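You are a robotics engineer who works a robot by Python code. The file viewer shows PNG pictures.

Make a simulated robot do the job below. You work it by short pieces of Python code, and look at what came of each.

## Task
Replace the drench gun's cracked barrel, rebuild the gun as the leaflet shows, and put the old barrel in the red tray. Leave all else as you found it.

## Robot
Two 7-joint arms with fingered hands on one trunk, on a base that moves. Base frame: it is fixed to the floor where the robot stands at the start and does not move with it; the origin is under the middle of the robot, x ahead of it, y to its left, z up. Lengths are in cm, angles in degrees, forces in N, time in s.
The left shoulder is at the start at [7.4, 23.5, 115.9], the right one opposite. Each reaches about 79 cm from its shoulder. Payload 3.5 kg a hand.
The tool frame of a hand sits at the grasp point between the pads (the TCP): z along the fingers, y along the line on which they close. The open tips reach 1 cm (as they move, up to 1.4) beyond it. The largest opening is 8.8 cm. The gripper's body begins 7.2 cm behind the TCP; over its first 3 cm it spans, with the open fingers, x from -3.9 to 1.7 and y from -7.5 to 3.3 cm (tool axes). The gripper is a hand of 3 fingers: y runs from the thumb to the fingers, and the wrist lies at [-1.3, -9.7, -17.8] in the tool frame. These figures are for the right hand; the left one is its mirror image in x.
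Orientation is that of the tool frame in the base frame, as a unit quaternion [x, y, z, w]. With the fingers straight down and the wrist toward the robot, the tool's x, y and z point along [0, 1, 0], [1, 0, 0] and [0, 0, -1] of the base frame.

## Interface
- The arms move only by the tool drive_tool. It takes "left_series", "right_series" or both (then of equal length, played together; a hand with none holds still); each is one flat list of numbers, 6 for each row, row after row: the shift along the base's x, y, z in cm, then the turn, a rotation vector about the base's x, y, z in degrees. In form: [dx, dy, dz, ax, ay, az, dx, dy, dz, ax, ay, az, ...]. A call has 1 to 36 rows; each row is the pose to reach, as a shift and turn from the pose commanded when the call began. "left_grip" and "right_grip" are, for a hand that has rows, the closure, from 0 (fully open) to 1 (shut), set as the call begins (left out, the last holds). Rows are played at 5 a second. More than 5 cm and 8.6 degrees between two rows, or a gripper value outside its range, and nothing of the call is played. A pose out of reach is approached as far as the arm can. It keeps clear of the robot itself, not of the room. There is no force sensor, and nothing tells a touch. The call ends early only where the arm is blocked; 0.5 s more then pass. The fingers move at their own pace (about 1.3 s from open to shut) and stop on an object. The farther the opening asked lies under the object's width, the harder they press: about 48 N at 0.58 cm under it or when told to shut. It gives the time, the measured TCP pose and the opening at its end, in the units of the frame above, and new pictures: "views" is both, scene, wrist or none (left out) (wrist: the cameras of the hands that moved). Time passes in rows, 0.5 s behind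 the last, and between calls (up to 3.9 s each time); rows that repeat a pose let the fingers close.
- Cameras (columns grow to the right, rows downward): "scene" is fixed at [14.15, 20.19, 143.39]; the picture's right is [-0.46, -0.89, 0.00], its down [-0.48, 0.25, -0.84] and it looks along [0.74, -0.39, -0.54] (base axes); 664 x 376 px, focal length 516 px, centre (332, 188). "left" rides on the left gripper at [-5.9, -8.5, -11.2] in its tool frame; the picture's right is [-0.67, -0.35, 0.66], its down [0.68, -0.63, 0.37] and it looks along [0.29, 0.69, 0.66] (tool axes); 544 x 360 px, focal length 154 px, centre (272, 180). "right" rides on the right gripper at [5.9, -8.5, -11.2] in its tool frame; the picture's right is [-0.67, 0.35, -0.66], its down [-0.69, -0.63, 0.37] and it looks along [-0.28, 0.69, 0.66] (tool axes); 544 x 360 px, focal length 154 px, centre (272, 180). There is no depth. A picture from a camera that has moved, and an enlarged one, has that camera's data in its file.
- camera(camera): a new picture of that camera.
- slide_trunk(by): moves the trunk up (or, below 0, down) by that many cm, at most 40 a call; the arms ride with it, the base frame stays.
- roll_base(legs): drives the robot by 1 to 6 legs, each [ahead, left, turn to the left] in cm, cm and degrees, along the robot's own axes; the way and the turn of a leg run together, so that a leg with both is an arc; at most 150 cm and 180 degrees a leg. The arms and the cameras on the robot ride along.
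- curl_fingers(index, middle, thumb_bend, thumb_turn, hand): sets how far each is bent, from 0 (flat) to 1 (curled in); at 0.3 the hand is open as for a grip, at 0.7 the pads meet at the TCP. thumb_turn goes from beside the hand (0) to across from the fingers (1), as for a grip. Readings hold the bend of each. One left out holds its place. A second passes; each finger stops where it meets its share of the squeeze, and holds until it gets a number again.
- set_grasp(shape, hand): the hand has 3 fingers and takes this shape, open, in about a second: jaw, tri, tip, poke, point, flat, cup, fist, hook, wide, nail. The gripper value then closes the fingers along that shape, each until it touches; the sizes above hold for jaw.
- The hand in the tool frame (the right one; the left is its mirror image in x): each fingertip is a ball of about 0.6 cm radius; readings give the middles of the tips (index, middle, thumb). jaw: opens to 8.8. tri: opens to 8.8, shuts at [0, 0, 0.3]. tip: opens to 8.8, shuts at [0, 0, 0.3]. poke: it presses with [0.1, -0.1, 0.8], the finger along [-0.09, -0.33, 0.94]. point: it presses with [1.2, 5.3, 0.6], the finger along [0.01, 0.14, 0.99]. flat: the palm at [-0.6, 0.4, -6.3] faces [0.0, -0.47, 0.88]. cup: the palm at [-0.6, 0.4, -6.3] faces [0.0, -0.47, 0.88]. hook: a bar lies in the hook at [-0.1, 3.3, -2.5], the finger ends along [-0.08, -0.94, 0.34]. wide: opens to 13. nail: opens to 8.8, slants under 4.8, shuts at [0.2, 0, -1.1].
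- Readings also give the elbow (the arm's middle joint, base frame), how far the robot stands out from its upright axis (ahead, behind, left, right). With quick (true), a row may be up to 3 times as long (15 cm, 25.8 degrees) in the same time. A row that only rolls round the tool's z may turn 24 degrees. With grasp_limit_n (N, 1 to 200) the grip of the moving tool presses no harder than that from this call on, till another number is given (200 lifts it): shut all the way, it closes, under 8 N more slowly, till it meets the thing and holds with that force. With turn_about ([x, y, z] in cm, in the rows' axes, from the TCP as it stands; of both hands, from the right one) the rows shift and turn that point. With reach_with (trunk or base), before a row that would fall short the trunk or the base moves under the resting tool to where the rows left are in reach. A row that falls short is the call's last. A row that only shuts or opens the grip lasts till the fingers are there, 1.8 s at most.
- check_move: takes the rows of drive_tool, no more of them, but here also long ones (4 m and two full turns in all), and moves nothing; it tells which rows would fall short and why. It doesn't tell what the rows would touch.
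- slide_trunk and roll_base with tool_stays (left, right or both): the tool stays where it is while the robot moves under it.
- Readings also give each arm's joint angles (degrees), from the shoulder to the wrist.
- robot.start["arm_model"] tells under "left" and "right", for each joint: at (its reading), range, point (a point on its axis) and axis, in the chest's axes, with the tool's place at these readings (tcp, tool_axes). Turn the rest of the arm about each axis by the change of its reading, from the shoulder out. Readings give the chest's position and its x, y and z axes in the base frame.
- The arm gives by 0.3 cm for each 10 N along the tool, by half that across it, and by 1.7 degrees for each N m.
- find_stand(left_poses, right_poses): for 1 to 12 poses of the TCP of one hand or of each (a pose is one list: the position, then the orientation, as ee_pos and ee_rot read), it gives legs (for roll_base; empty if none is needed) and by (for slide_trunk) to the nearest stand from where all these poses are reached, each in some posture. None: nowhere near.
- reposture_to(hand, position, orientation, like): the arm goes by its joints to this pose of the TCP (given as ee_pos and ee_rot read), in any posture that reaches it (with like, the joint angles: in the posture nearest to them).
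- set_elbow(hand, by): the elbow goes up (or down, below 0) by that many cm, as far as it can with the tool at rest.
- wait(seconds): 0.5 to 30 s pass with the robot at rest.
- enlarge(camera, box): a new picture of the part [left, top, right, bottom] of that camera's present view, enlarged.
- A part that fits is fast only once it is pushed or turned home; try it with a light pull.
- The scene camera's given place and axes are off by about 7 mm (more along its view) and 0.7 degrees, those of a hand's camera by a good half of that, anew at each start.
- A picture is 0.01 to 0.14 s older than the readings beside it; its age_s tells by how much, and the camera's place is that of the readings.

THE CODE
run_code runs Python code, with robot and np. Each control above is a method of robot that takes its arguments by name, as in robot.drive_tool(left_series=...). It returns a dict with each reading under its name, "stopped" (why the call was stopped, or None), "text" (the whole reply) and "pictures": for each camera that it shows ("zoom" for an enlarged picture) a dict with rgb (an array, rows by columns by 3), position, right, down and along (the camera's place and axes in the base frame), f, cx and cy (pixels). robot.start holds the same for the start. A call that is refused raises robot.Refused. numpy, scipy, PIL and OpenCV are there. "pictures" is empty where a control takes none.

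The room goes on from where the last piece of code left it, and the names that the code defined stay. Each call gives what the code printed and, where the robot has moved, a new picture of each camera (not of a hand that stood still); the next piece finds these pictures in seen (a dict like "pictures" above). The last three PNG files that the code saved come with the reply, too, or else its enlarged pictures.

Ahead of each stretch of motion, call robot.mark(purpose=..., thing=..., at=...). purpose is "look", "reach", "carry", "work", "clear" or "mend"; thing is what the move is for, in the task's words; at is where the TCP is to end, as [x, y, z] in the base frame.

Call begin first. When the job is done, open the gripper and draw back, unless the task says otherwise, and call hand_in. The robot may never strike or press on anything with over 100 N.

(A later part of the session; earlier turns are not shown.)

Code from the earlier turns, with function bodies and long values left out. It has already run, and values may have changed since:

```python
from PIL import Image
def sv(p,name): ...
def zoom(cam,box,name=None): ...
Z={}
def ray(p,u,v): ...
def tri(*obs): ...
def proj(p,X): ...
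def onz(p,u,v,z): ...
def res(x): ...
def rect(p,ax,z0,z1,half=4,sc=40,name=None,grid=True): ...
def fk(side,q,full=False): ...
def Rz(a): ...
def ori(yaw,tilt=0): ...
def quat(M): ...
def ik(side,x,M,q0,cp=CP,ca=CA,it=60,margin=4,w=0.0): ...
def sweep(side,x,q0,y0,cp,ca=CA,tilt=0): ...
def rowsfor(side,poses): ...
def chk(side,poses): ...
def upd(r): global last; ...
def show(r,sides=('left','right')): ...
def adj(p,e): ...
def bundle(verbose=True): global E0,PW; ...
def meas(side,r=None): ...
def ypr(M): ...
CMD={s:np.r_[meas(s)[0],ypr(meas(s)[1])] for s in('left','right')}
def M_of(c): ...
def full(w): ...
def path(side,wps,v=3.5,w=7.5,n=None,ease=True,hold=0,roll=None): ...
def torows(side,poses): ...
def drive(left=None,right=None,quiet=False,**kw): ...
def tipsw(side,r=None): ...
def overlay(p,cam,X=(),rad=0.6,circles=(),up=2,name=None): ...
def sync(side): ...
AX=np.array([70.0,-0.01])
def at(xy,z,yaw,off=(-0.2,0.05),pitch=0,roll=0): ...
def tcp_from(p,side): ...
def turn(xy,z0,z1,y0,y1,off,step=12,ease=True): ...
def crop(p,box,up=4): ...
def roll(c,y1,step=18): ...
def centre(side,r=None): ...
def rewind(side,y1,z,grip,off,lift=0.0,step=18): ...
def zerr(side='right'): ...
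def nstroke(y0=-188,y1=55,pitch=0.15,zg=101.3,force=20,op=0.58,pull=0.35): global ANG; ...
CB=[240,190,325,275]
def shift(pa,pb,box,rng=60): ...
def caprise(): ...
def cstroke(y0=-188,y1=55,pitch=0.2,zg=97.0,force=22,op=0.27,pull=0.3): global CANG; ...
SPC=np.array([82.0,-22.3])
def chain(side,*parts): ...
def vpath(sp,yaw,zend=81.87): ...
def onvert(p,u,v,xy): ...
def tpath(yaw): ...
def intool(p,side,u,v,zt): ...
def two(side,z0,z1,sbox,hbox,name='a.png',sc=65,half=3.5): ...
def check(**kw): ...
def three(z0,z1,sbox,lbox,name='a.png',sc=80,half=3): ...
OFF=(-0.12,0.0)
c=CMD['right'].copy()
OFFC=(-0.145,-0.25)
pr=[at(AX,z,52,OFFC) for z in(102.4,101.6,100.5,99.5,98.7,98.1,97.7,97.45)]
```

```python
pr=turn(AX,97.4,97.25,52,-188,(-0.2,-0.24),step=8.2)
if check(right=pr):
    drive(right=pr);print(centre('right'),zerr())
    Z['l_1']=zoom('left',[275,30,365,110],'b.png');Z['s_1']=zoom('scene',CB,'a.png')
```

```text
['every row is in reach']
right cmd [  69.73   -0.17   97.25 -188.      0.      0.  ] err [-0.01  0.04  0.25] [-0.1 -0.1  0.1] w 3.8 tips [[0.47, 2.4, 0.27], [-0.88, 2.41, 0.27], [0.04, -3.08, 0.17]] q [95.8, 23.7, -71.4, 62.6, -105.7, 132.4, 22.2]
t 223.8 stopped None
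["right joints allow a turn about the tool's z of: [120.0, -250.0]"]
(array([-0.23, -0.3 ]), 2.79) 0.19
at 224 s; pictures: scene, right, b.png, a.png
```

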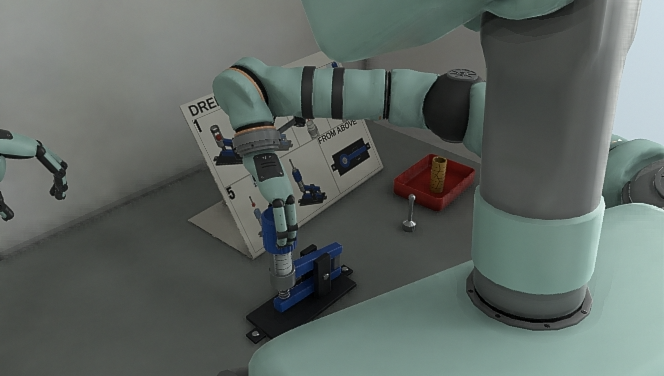

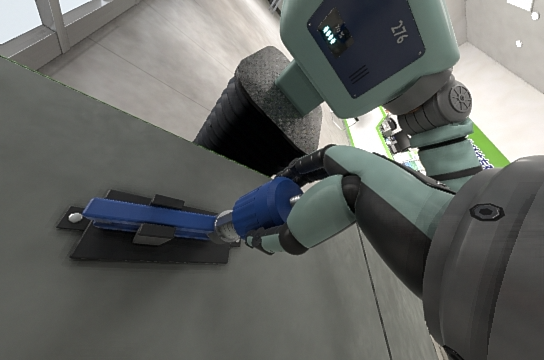

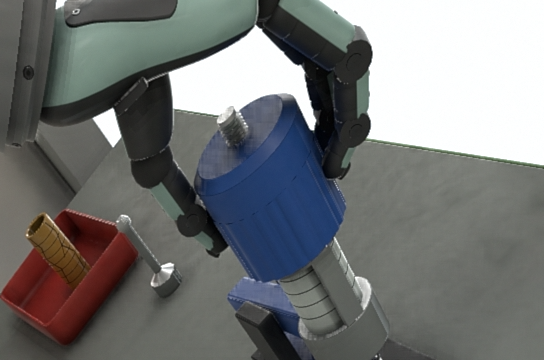

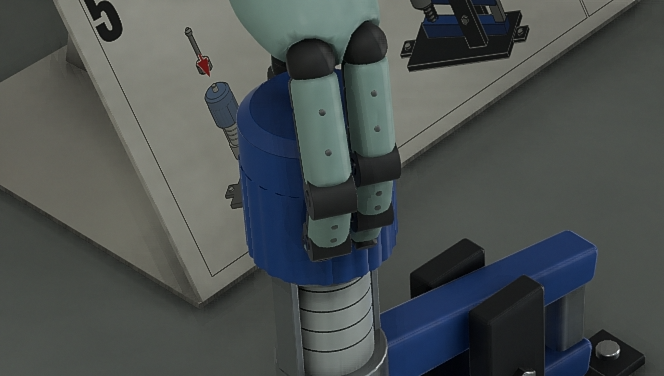

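```python
def wind(y0,z,op):
    drive(right=rewind('right',y0,z,op,(-0.08,0.0),step=20),right_grip=op,quiet=True)
def cw(z,y0,y1,force,press=0.2,drop=0.13,step=14):
    drive(right=[CMD['right']],right_grip=1.0,grasp_limit_n=force,quiet=True);c_,r_=centre('right');print('grip',c_,r_)
    if abs(c_[0]+0.1)>0.65: return False
    c1=at(AX,z-press-drop/2,y0-10,(0,0))
    drive(right=[at(AX,z-0.1,y0-3,(-0.05,0)),c1]+roll(c1,y1,step));print('end',centre('right'),zerr())
    return True
wind(55,97.47,0.27)
h,s_=caprise();print('rise',h,s_)
if h<0.53:
    for i in range(2):
        if not cw(97.0+h,55,-188,22): break
        wind(55,97.0+h-0.13,0.27)
        h,s_=caprise();print('rise',h,s_)
Image.fromarray(np.hstack([crop(Z[k],[220,40,430,376],2) for k in('sZ','sc','scur')])).save('a.png')
```

```text
["right joints allow a turn about the tool's z of: [360.0, -10.0]"]
rise 0.469 (-0.61, -8.68, 0.95)
["right joints allow a turn about the tool's z of: [360.0, -10.0]"]
grip [-0.42 -0.04] 2.89
right cmd [  70.     -0.01   97.2  -188.      0.      0.  ] err [ 0.06 -0.11  0.05] [ 0.   0.2 -0.4] w 3.8 tips [[0.49, 2.65, 0.28], [-0.83, 2.68, 0.33], [0.09, -2.83, 0.35]] q [95.0, 23.0, -69.8, 61.5, -108.3, 134.2, 21.2]
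t 233.8 stopped None
["right joints allow a turn about the tool's z of: [120.0, -250.0]"]
end (array([-0.23, -0.05]), 2.8) 0.09
["right joints allow a turn about the tool's z of: [360.0, -10.0]"]
rise 0.338 (-0.34, -5.32, 0.95)
["right joints allow a turn about the tool's z of: [360.0, -10.0]"]
grip [-0.41  0.13] 2.75
right cmd [  70.     -0.01   97.07 -188.      0.      0.  ] err [ 0.07 -0.06  0.12] [-0.4 -0.1 -0.2] w 3.79 tips [[0.57, 2.74, 0.28], [-0.94, 2.73, 0.3], [-0.05, -2.74, 0.29]] q [95.2, 22.9, -70.4, 61.5, -107.9, 133.7, 21.3]
t 243.2 stopped None
["right joints allow a turn about the tool's z of: [120.0, -250.0]"]
end (array([-0.17,  0.05]), 2.79) 0.15
["right joints allow a turn about the tool's z of: [360.0, -10.0]"]
rise 0.205 (-0.08, -1.92, 0.97)
at 247 s; pictures: scene, right, a.png
```

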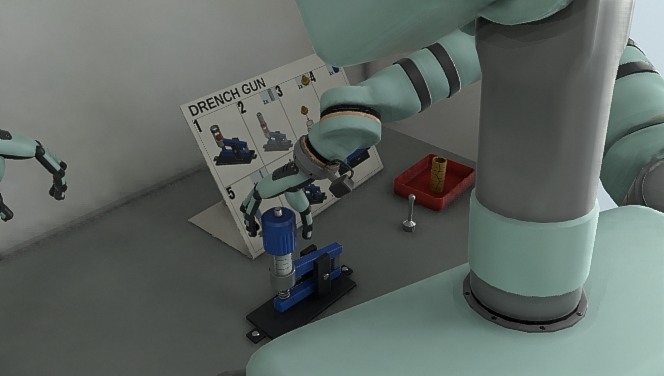

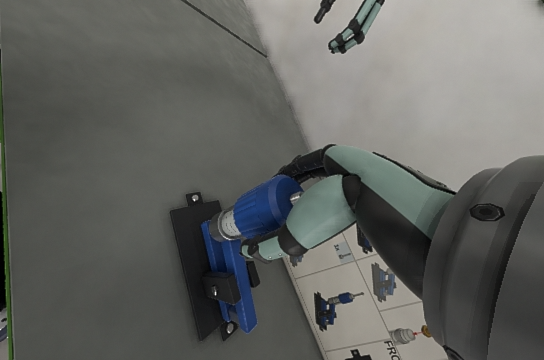

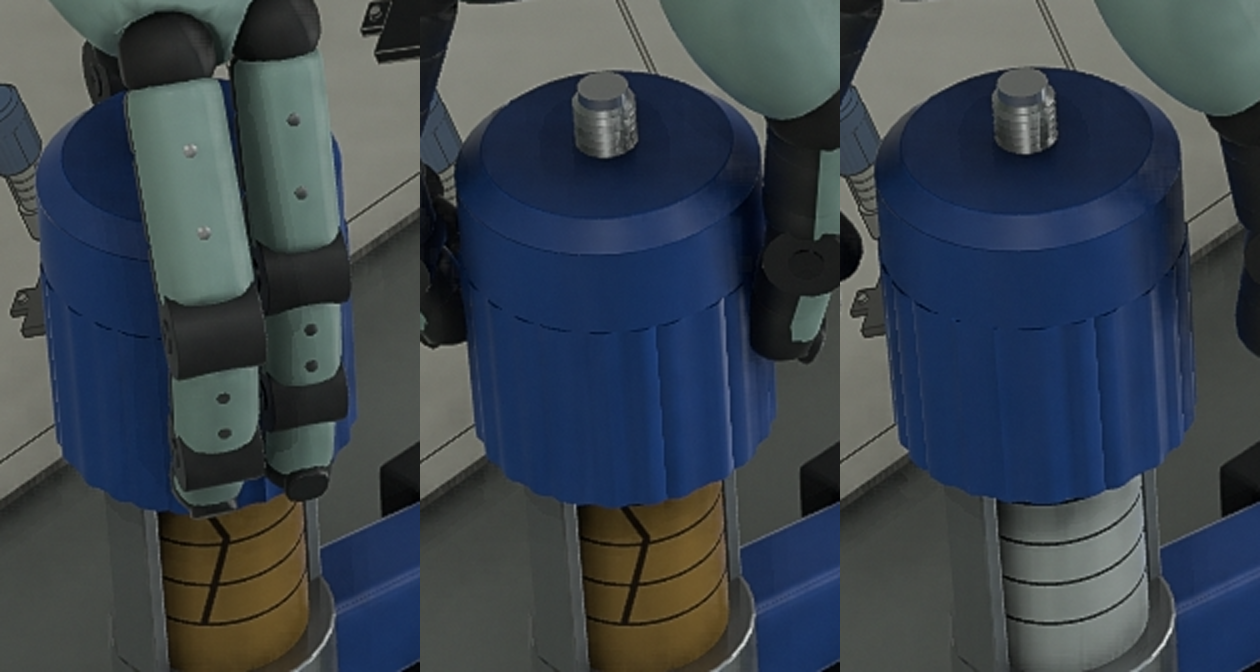

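```python
cw(97.0+h,55,-188,22)
wind(55,97.0+h-0.13,0.27)
h,s_=caprise();print('rise',h,s_)
rem=h/0.2*360;print('deg left',rem)
drive(right=[CMD['right']],right_grip=1.0,grasp_limit_n=35,quiet=True);print(centre('right'))
drive(right=turn(AX,97.0+h-0.05,96.9,55,55-min(rem-15,130),(-0.12,0),step=8));print(centre('right'))
Z['sy']=zoom('scene',CB);Z['ly']=zoom('left',[275,35,365,105],'b.png')
Image.fromarray(np.hstack([crop(Z[k],[220,40,430,376],2) for k in('sZ','scur','sy')])).save('a.png')
```

```text
["right joints allow a turn about the tool's z of: [360.0, -10.0]"]
grip [-0.41  0.1 ] 2.76
right cmd [  70.     -0.01   96.94 -188.      0.      0.  ] err [-0.02 -0.25  0.06] [-0.4 -0.2 -0.2] w 3.84 tips [[0.55, 2.65, 0.29], [-0.89, 2.7, 0.25], [0.05, -2.85, 0.22]] q [94.4, 22.8, -69.5, 61.5, -109.5, 134.4, 21.1]
t 252.8 stopped None
["right joints allow a turn about the tool's z of: [120.0, -250.0]"]
end (array([-0.26, -0.05]), 2.82) 0.14
["right joints allow a turn about the tool's z of: [360.0, -10.0]"]
rise 0.076 (0.15, 1.37, 0.95)
deg left 136.79999999999998
["right joints allow a turn about the tool's z of: [360.0, -10.0]"]
(array([-0.64, -0.13]), 2.8)
right cmd [ 70.11   0.04  96.9  -66.8    0.     0.  ] err [-0.07 -0.06 -0.04] [ 0.  -0.1 -0. ] w 3.29 tips [[0.81, 2.42, 0.22], [-0.92, 2.6, 0.24], [0.23, -2.78, 0.34]] q [120.2, 20.1, -100.9, 88.6, -124.1, 120.3, -67.6]
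t 261.9 stopped None
["right joints allow a turn about the tool's z of: [240.0, -130.0]"]
(array([-0.33, -0.09]), 2.75)
at 262 s; pictures: scene, right, b.png, a.png
```

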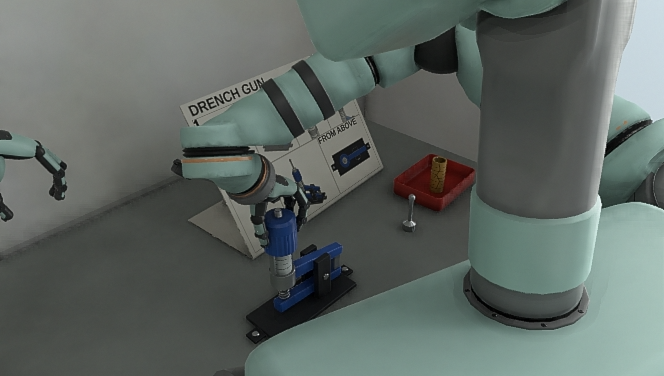

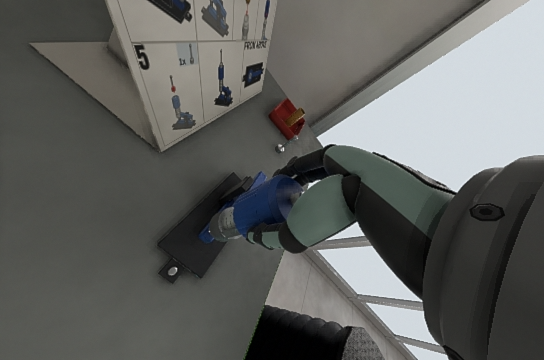

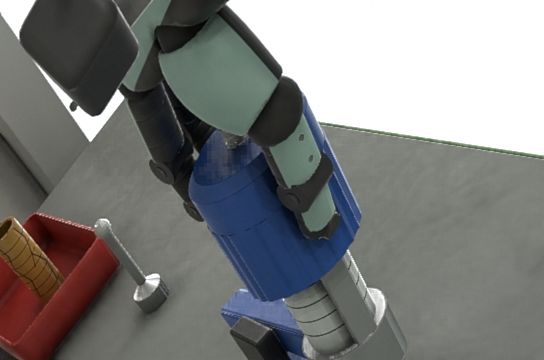

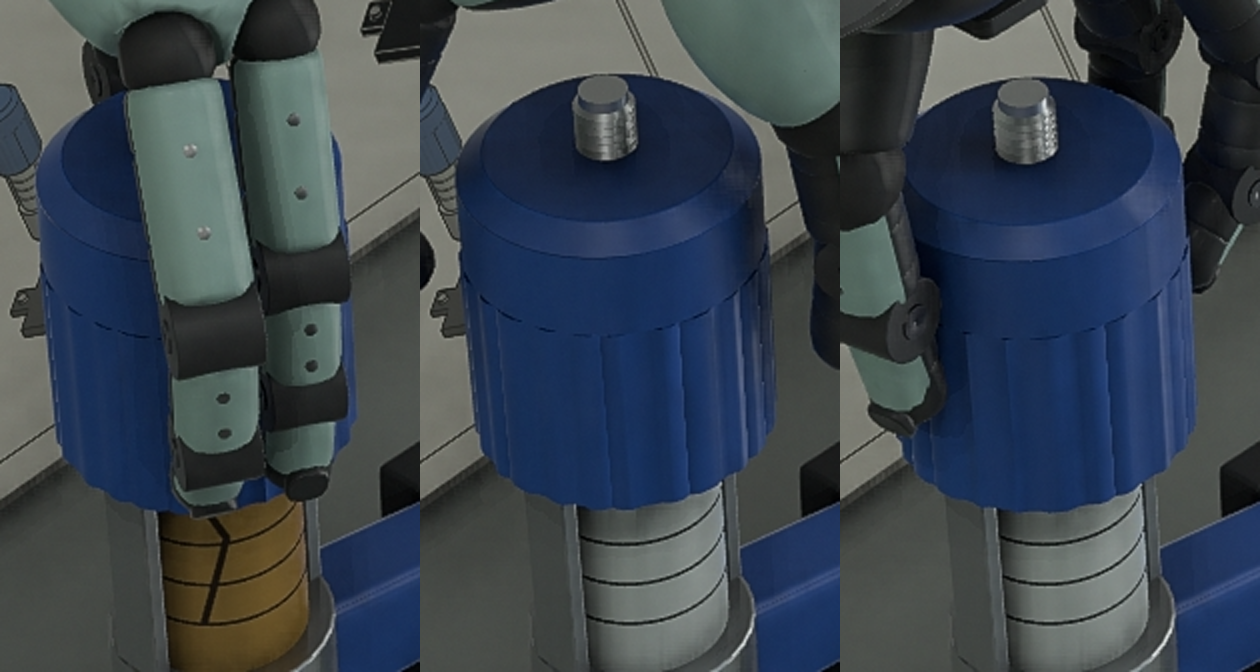

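```python
def ribs(*keys,name='a.png'):
    Image.fromarray(np.hstack([crop(Z[k],[220,40,430,376],2) for k in keys])).save(name)
y=CMD['right'][3]
drive(right=turn(AX,96.9,96.9,y,y-20,(-0.15,0),step=5));print(centre('right'),caprise())
Z['sy2']=Z['scur'];ribs('sZ','sy','sy2')
```

```text
right cmd [ 70.15  -0.    96.9  -86.8    0.     0.  ] err [0.02 0.   0.13] [-0.1  0.1  0.5] w 3.22 tips [[0.81, 2.42, 0.22], [-0.92, 2.6, 0.24], [0.04, -2.81, 0.19]] q [119.3, 16.6, -101.9, 78.3, -119.0, 128.1, -61.7]
t 263.2 stopped None
["right joints allow a turn about the tool's z of: [220.0, -150.0]"]
(array([-0.32, -0.08]), 2.75) (-0.001, (0.26, 3.35, 0.91))
at 263 s; pictures: scene, right, a.png
```

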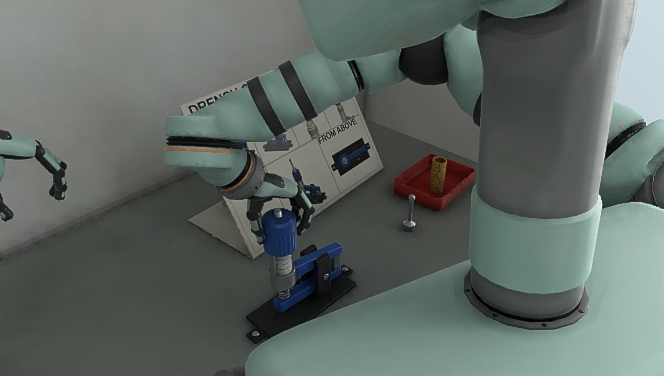

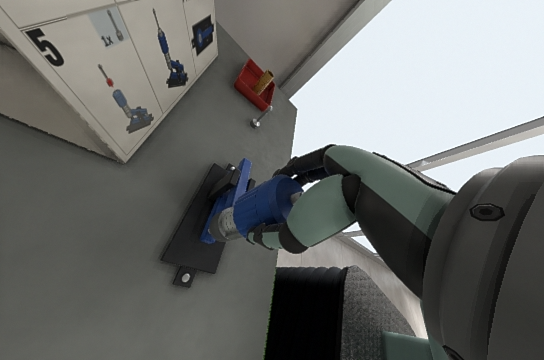

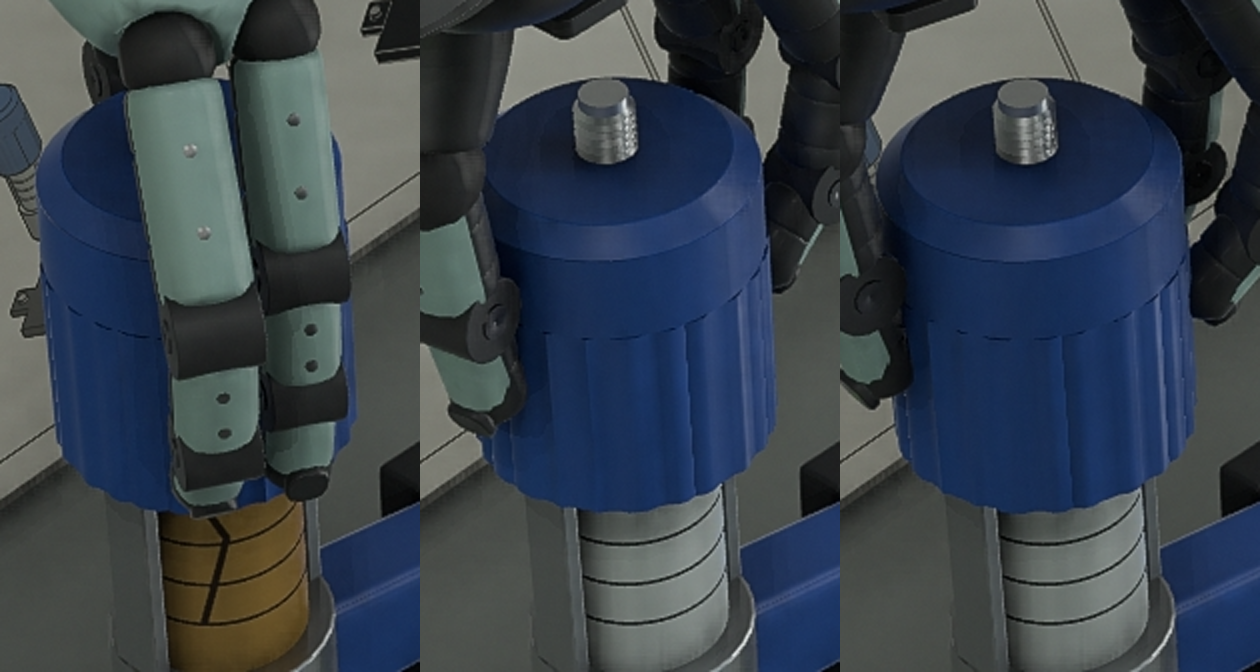

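```python
y=CMD['right'][3]
drive(right=turn(AX,96.9,96.9,y,y-15,(-0.2,0),step=5));print(centre('right'),caprise())
Z['sy3']=Z['scur'];ribs('sy','sy2','sy3')
```

```text
right cmd [  70.2    -0.05   96.9  -101.8     0.      0.  ] err [ 0.17 -0.06 -0.1 ] [-0.3 -0.2  0.8] w 2.99 tips [[0.9, 2.34, 0.32], [-0.6, 2.62, 0.49], [-0.61, -2.77, 0.18]] q [116.9, 14.8, -100.5, 70.9, -119.0, 135.7, -57.4]
t 264.4 stopped None
["right joints allow a turn about the tool's z of: [210.0, -160.0]"]
(array([-0.33, -0.08]), 2.71) (-0.004, (0.36, 3.42, 0.91))
at 264 s; pictures: scene, right, a.png
```

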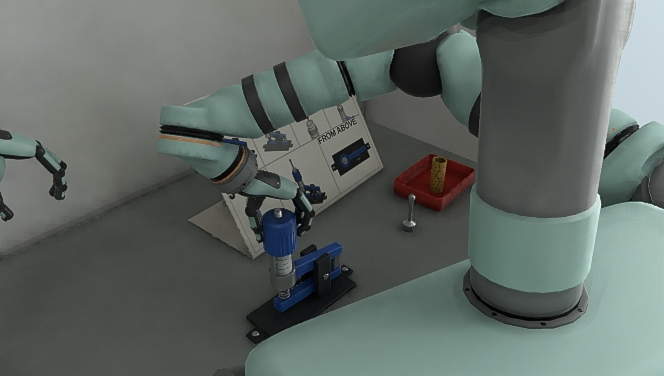

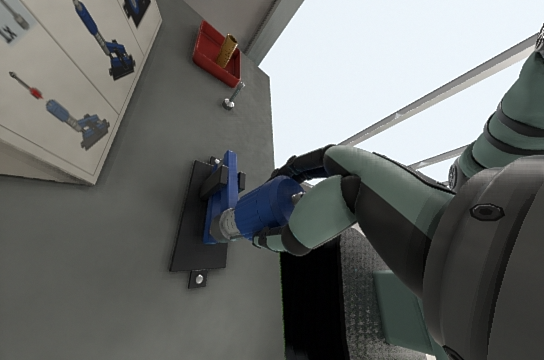

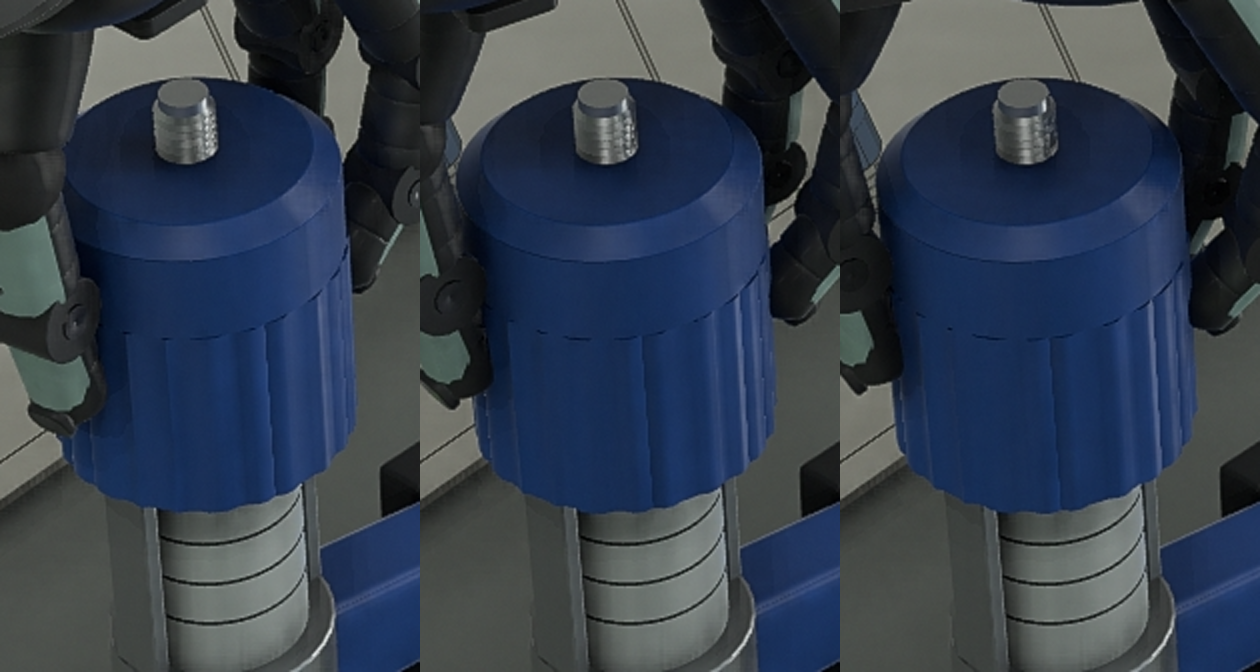

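```python
y=CMD['right'][3]
drive(right=turn(AX,96.9,96.9,y,y-10,(-0.25,0),step=4));print(centre('right'),caprise())
Z['sy4']=Z['scur'];ribs('sy2','sy3','sy4')
Z['sy5']=zoom('scene',[240,225,320,310])
Image.fromarray(np.hstack([crop(Z[k],[230,0,430,250],3) for k in('s5','sy5')])).save('b.png')
```

```text
right cmd [  70.23   -0.1    96.9  -111.8     0.      0.  ] err [ 0.74 -1.11 -0.08] [-0.3  0.5 -0.3] w 1.9 tips [[0.46, 1.21, 0.18], [-0.87, 1.99, 0.26], [1.39, 0.85, -0.87]] q [115.7, 14.8, -100.9, 66.1, -116.7, 139.3, -53.9]
t 265.7 stopped None
["right joints allow a turn about the tool's z of: [200.0, -170.0]"]
(array([3.77, 8.37]), 7.89) (-0.012, (0.35, 3.63, 0.68))
at 266 s; pictures: scene, right, left, a.png, b.png
```

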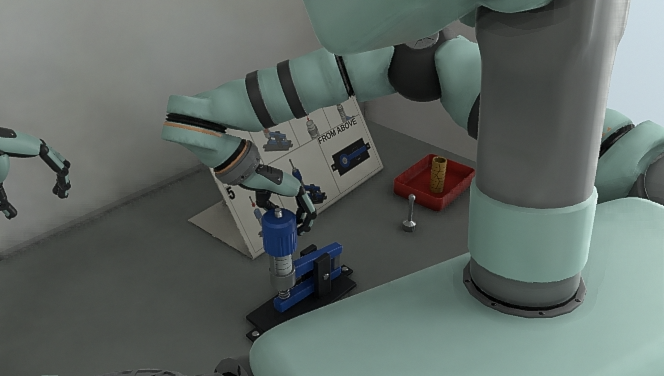

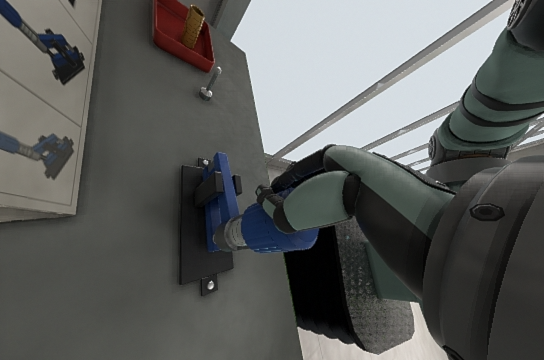

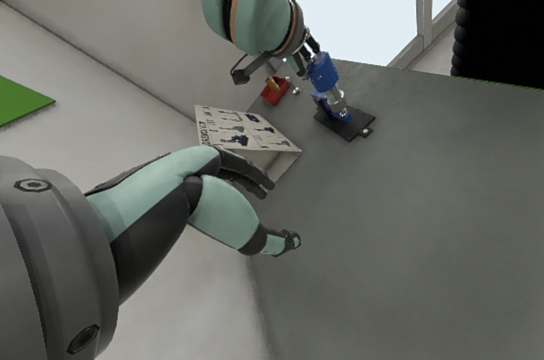

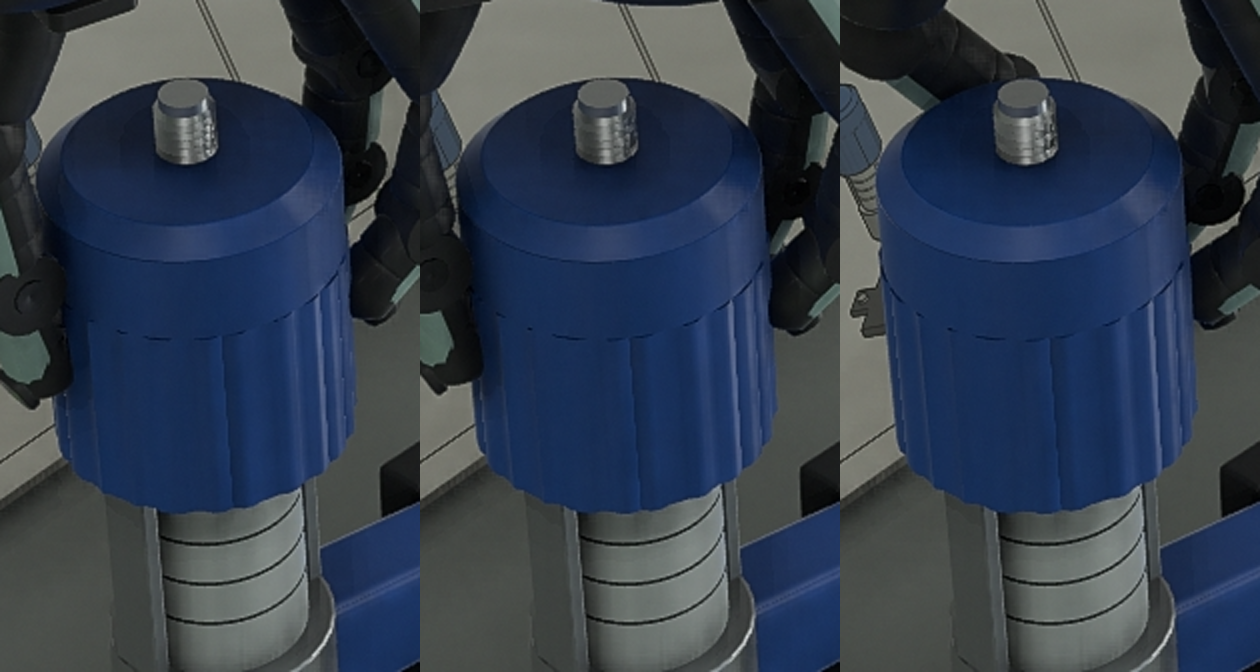

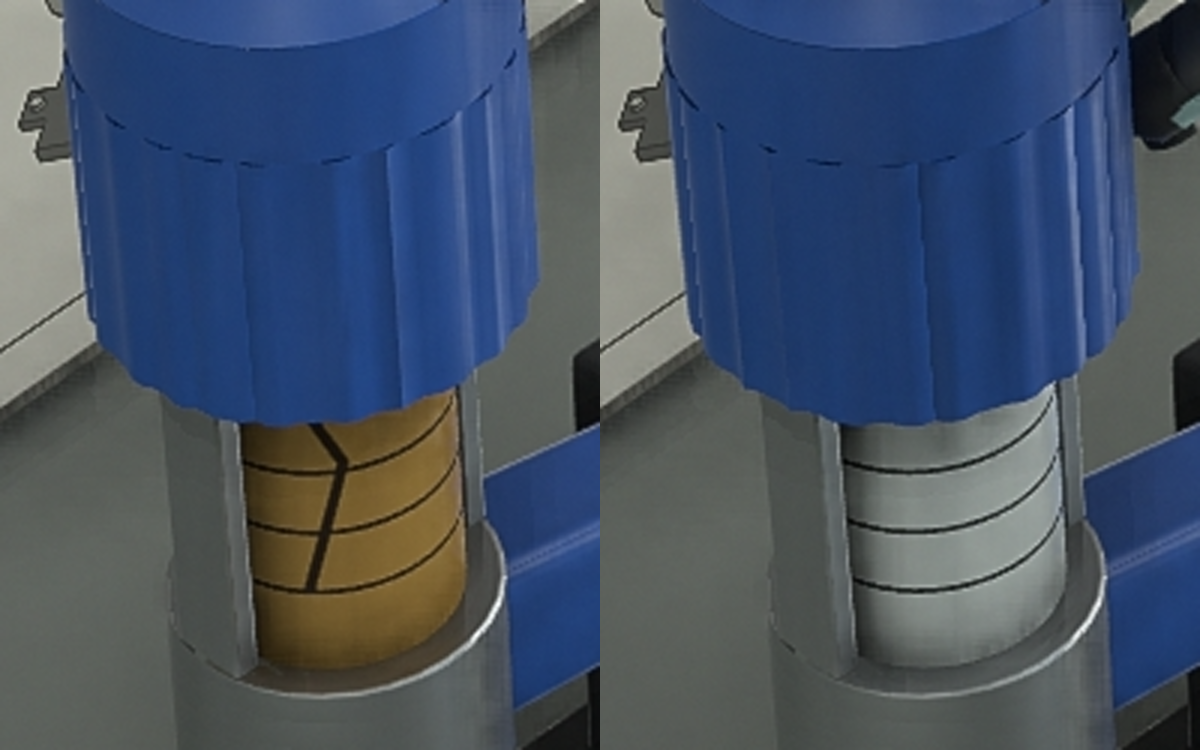

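```python
y=CMD['right'][3]
pr=[at(AX,97.1,y,(-1.6,-0.8)),at(AX,97.8,y,(-2.4,-0.9)),at(AX,99.2,y,(-2.9,-0.9)),at(AX,101.2,y+2,(-3.1,-1.0)),at(AX,103.2,y+6,(-3.2,-1.5))]
robot.mark(purpose='clear',thing='blue cap',at=pr[-1][:3].round(1).tolist())
drive(right=pr,right_grip=0.3);print(caprise())
Z['sy6']=Z['scur'];ribs('sy3','sy4','sy6')
Z['sz']=zoom('scene',[370,175,450,245],'b.png');print(shift(Z['sX3'],Z['sz'],(290,230,370,312)))
```

```text
right cmd [  72.67   -2.32  103.2  -105.8     0.      0.  ] err [-0.17 -0.06 -0.04] [0.  0.2 0.1] w 5.99 tips [[0.48, 3.66, 0.28], [-0.88, 3.72, 0.37], [0.0, -3.75, 0.2]] q [124.3, 18.3, -105.6, 65.5, -114.6, 140.8, -67.6]
t 267.2 stopped None
["right joints allow a turn about the tool's z of: [210.0, -160.0]"]
(-0.002, (0.26, 3.37, 0.87))
(-0.09, 0.03, 0.99)
at 267 s; pictures: scene, right, left, a.png, b.png
```

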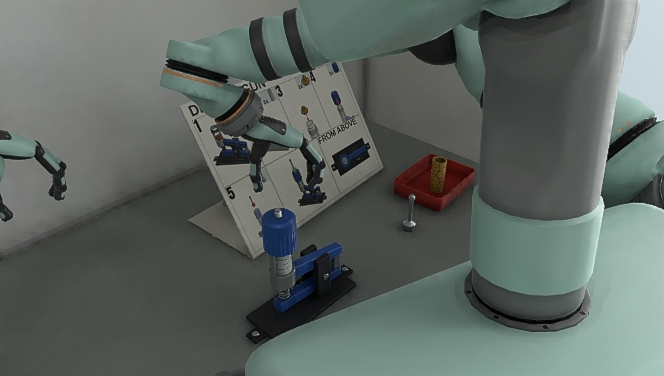

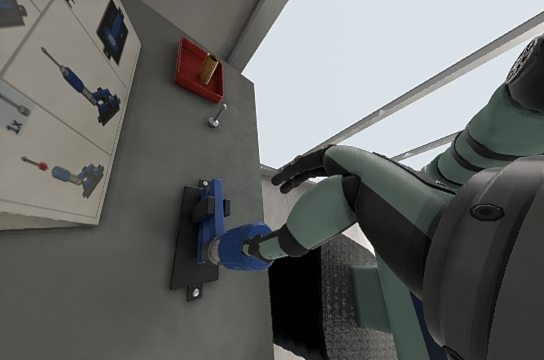

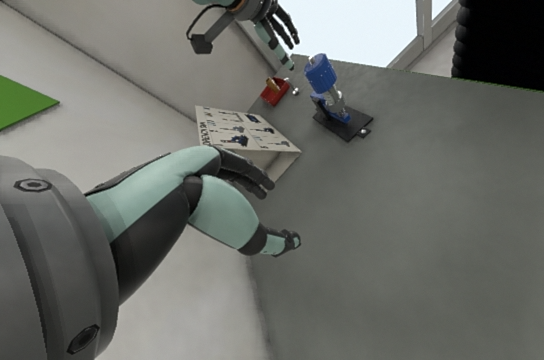

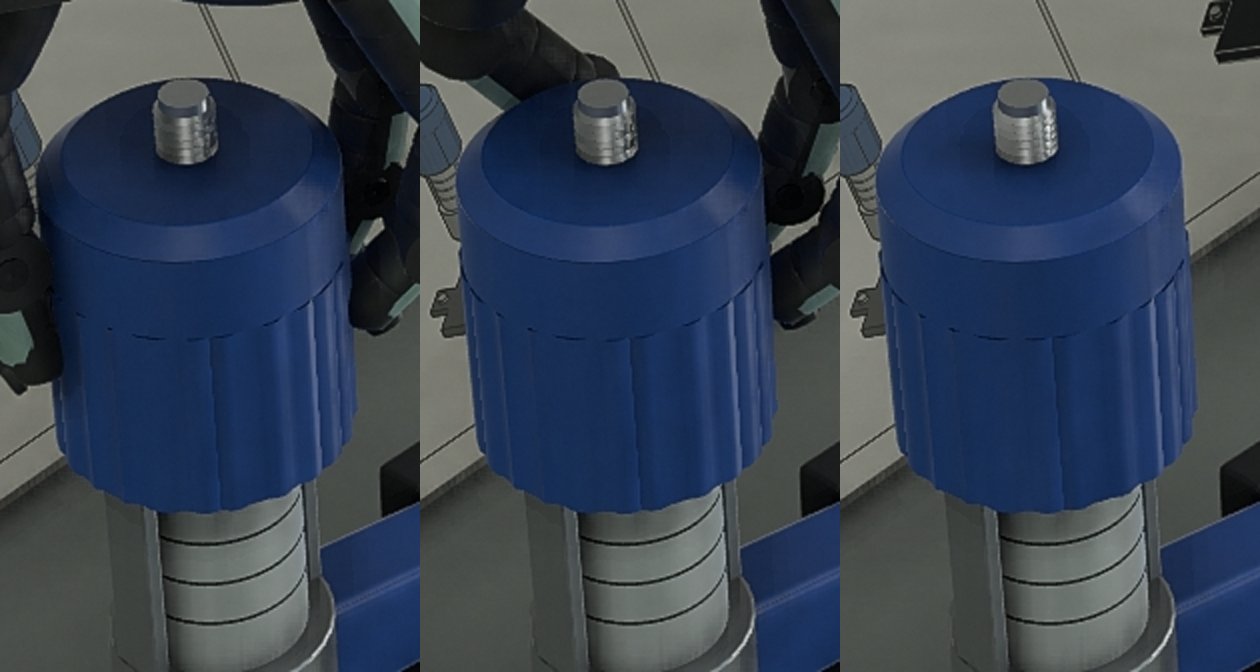

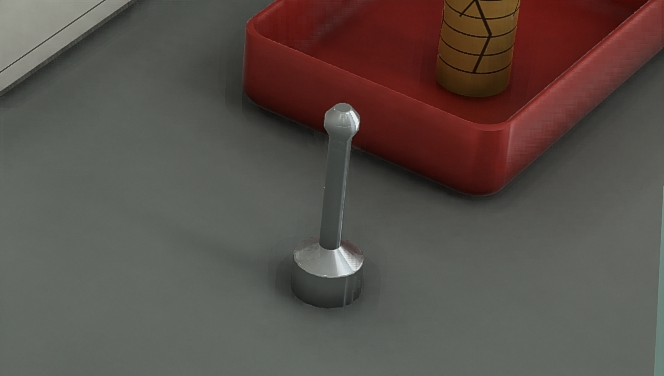

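```python
SPN=np.array([79.95,-30.92]);OFF=(-0.1,0.0)
pr=path('right',[[75,-10,103.3,-75],[79,-27,96,-22],at(SPN,91,-10,OFF),at(SPN,81.25,-10,OFF)],v=3.0,w=8.2)
if check(right=pr):
    robot.mark(purpose='reach',thing='nozzle',at=[80,-30.8,81.25])
    drive(right=pr,right_grip=0.56)
Z['rA1']=zoom('right',[220,170,320,260],'a.png');Z['sA1']=zoom('scene',[370,185,450,245],'b.png')
Image.fromarray(np.hstack([Z[k]['rgb'][:,120:420] for k in('rH','rX2','rA1')])).save('c.png')
```

```text
['every row is in reach']
right cmd [ 79.97 -30.82  81.25 -10.     0.     0.  ] err [-0.17  0.03  0.04] [ 0.3  0.2 -0.1] w 3.89 tips [[0.55, 2.47, 0.26], [-0.91, 2.45, 0.29], [0.02, -2.54, 0.18]] q [86.9, 68.8, -107.8, 99.3, -151.7, 48.4, -100.1]
t 271.0 stopped None
["right joints allow a turn about the tool's z of: [140.0, -30.0]"]
at 271 s; pictures: scene, right, a.png, b.png, c.png
```

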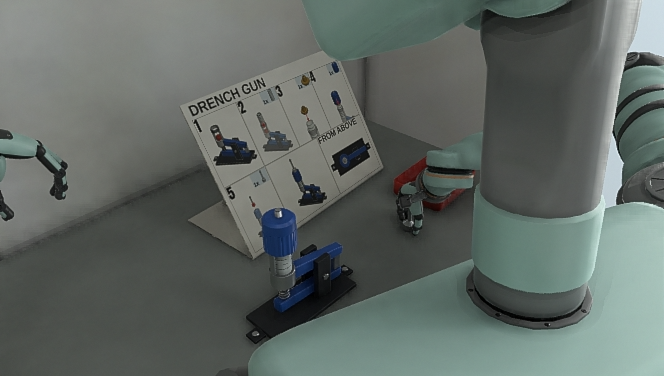

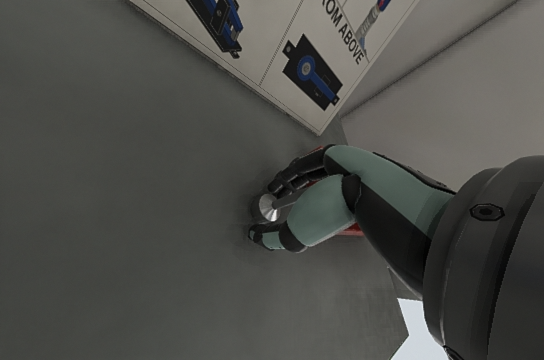

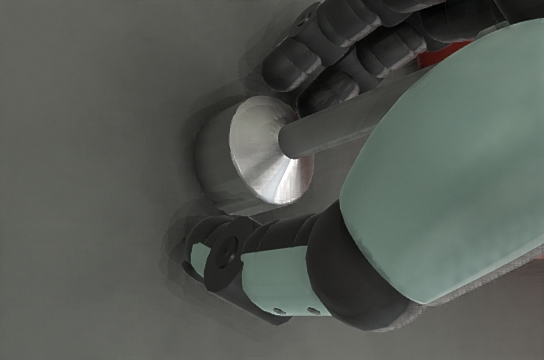

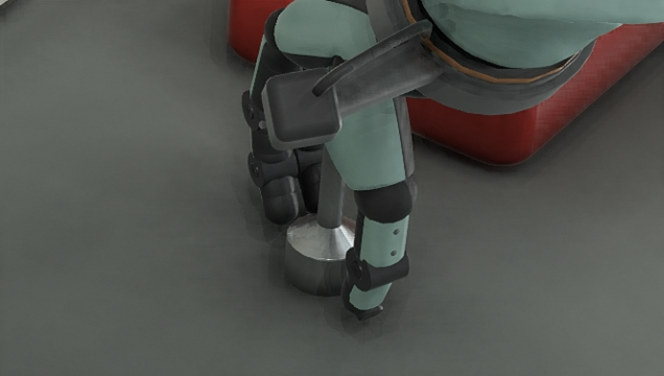

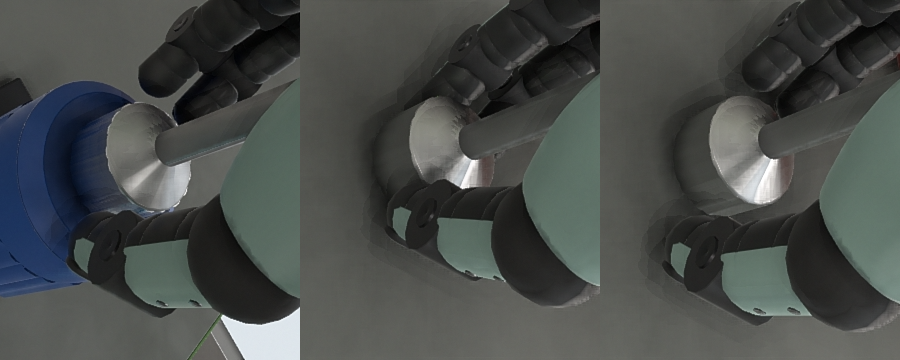

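```python
drive(right=[CMD['right']],right_grip=1.0,grasp_limit_n=20);print(centre('right'))
c=CMD['right'].copy();OFFN=(-0.12,-0.05)
pr=chain('right',[c+[0,0,0.1,0,0,0],c+[0,0,0.9,0,0,0]],lambda:path('right',[c+[-0.1,0.4,4.5,0,0,0],[78,-24,95,5],[72.5,-8,104.5,38],at(AX,104.6,52,OFFN),at(AX,103.05,52,OFFN)],v=3.0))
if check(right=pr+[at(AX,101,52,OFFN)]):
    robot.mark(purpose='carry',thing='nozzle',at=[70,0,101.6])
    drive(right=pr);print(centre('right'))
three(99,111,[245,155,315,232],[268,5,348,80],sc=75,half=3.5)
Z['rA2']=zoom('right',[220,170,320,260],'b.png')
```

```text
right cmd [ 79.97 -30.82  81.25 -10.     0.     0.  ] err [-0.02  0.07  0.03] [ 0.3  0.2 -0.1] w 1.66 tips [[0.52, 1.38, 0.38], [-0.93, 1.3, 0.31], [-0.02, -1.62, 0.14]] q [86.9, 68.6, -107.7, 99.3, -151.7, 48.5, -100.0]
t 273.4 stopped None
["right joints allow a turn about the tool's z of: [140.0, -30.0]"]
(array([-0.13, -0.05]), 1.57)
['every row is in reach']
right cmd [ 69.94   0.1  103.05  52.     0.     0.  ] err [-0.11  0.3  -0.05] [-0.1  0.  -0.3] w 1.59 tips [[0.52, 1.38, 0.38], [-0.88, 1.05, 0.26], [-0.02, -1.62, 0.14]] q [117.9, 53.3, -96.1, 113.8, -107.0, 47.6, -151.4]
t 277.7 stopped None
["right joints allow a turn about the tool's z of: [340.0, -10.0]"]
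(array([ 0.13, -0.1 ]), 1.53)
at 278 s; pictures: scene, right, a.png, b.png
```

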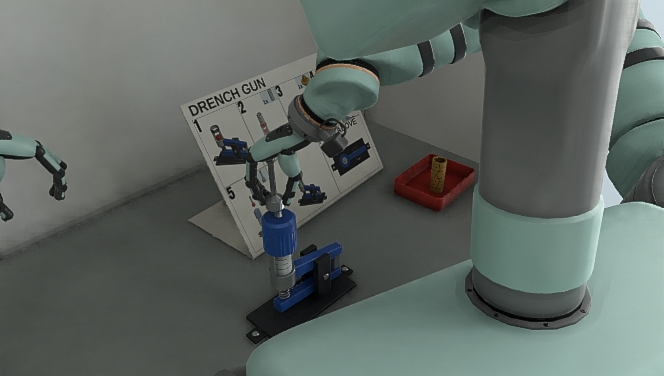

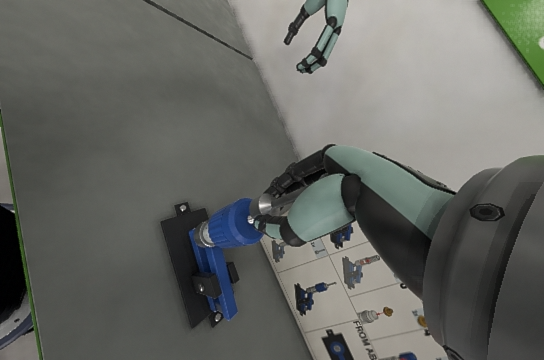

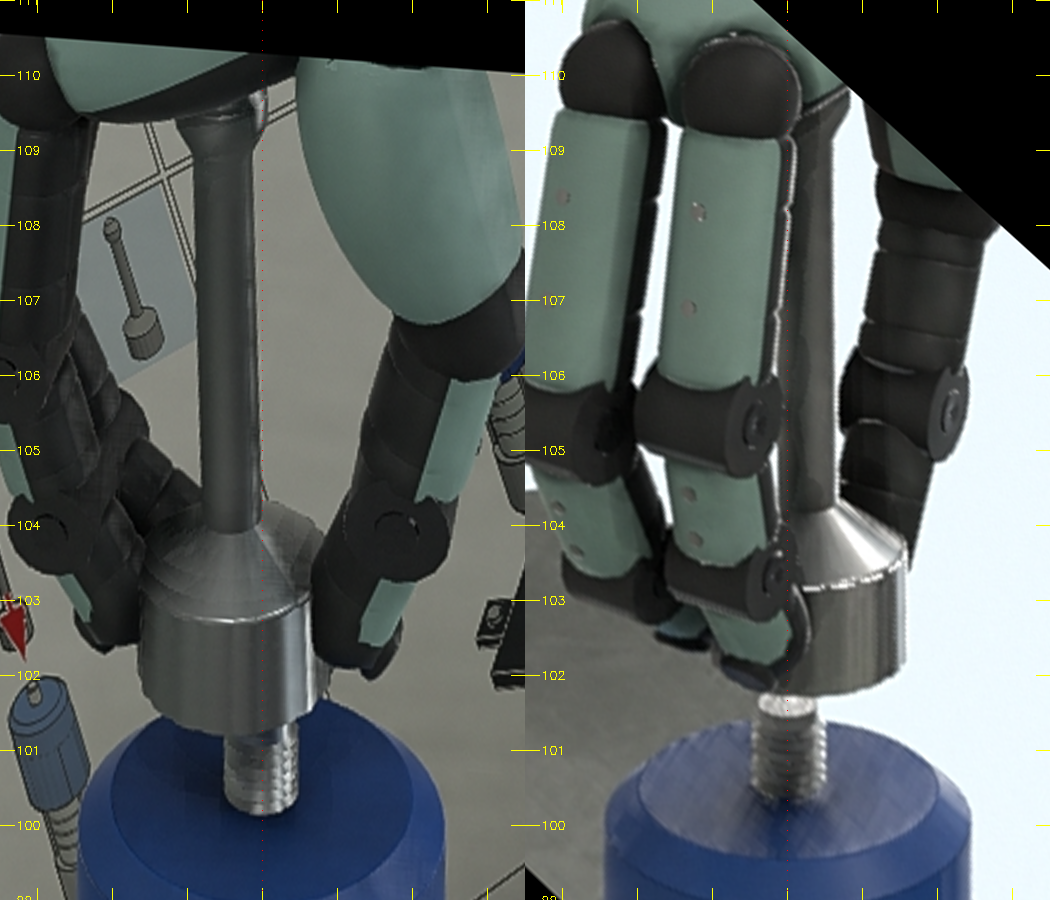

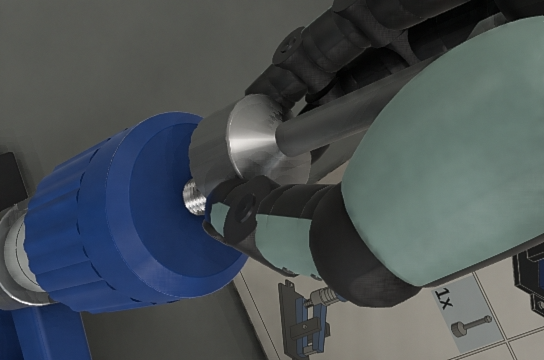

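```python
three(99,111,[245,155,315,232],[268,5,348,80],sc=75,half=3.5)
p=robot.camera(camera='right')['pictures']['right'];print(tcp_from(p,'right')[0],tcp_from(Z['rA2'],'right')[0])
```

```text
[ 70.01   0.55 103.27] [ 70.01   0.55 103.27]
at 278 s; pictures: a.png
```

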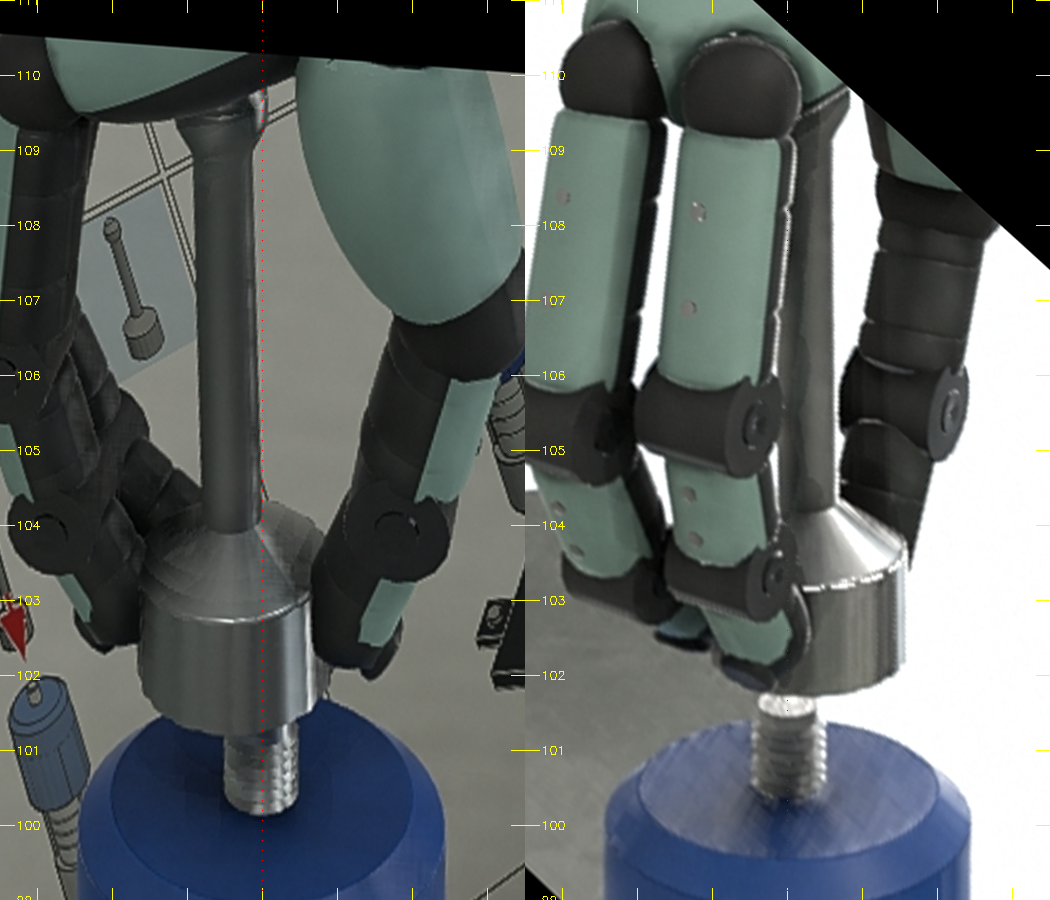

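```python
c=CMD['right']+np.array([0.22,-0.36,0,0,0,0])
drive(right=[c-[0,0,0.1,0,0,0],c-[0,0,0.35,0,0,0]])
three(99,106,[245,175,315,232],[280,25,340,80],sc=110,half=2.7)
```

```text
right cmd [ 70.16  -0.26 102.7   52.     0.     0.  ] err [0.13 0.16 0.09] [ 0.   0.  -0.3] w 1.59 tips [[0.52, 1.38, 0.38], [-0.88, 1.05, 0.26], [-0.02, -1.62, 0.14]] q [117.3, 54.0, -96.4, 113.8, -106.9, 47.1, -152.1]
t 278.3 stopped None
["right joints allow a turn about the tool's z of: [340.0, -10.0]"]
at 278 s; pictures: scene, right, a.png
```

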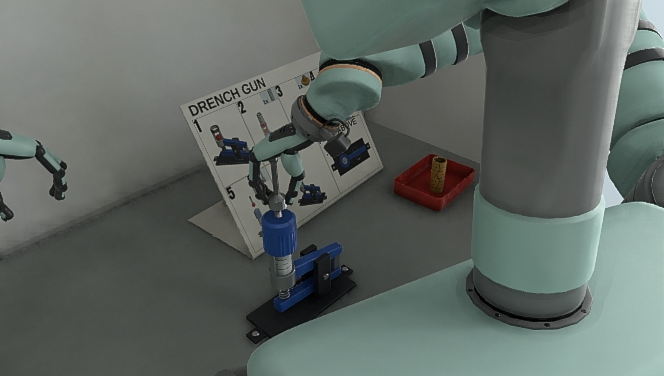

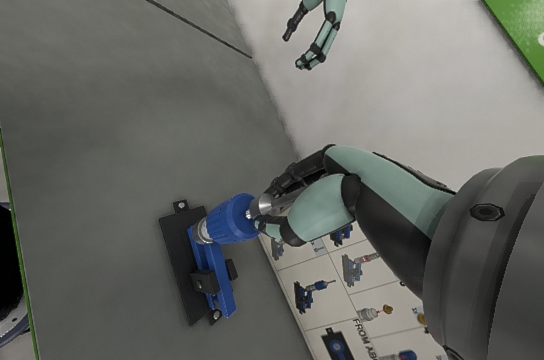

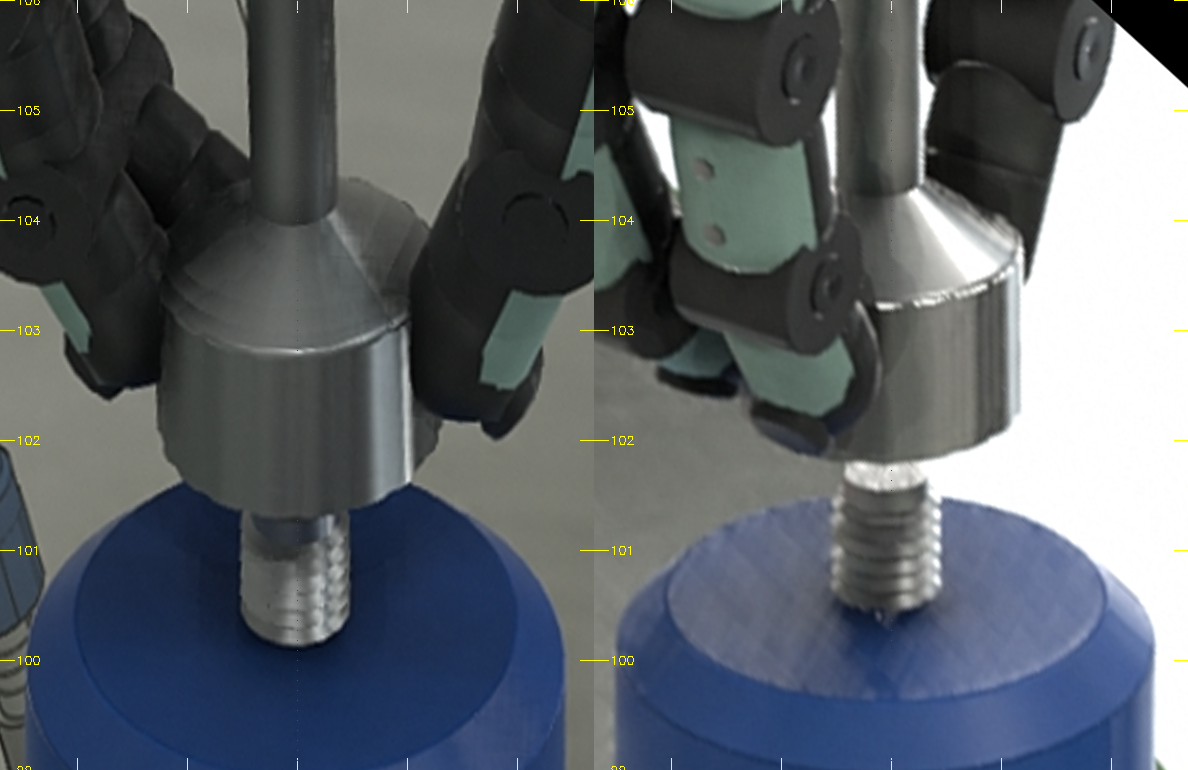

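```python
c=CMD['right'].copy();pr=[]
for z in(102.45,102.1,101.8,101.55,101.42):
    d=c.copy();d[2]=z;pr.append(d)
robot.mark(purpose='work',thing='nozzle',at=[70,0,101.3])
drive(right=pr);print(centre('right'),zerr())
three(99,106,[245,175,315,232],[280,25,340,80],sc=110,half=2.7)
Z['sB1']=zoom('scene',[240,160,320,245])
Image.fromarray(np.hstack([crop(Z[k],[230,0,430,376],2) for k in('s4','sT','sB1')])).save('b.png')
```

```text
right cmd [ 70.16  -0.26 101.42  52.     0.     0.  ] err [-0.12  0.12  0.07] [-0.1 -0.2 -0.3] w 1.58 tips [[0.52, 1.38, 0.38], [-0.88, 1.05, 0.26], [-0.02, -1.62, 0.14]] q [115.9, 53.6, -97.0, 114.2, -109.4, 46.1, -150.2]
t 279.7 stopped None
["right joints allow a turn about the tool's z of: [340.0, -10.0]"]
(array([ 0.13, -0.1 ]), 1.53) 0.06
at 280 s; pictures: scene, right, a.png, b.png
```

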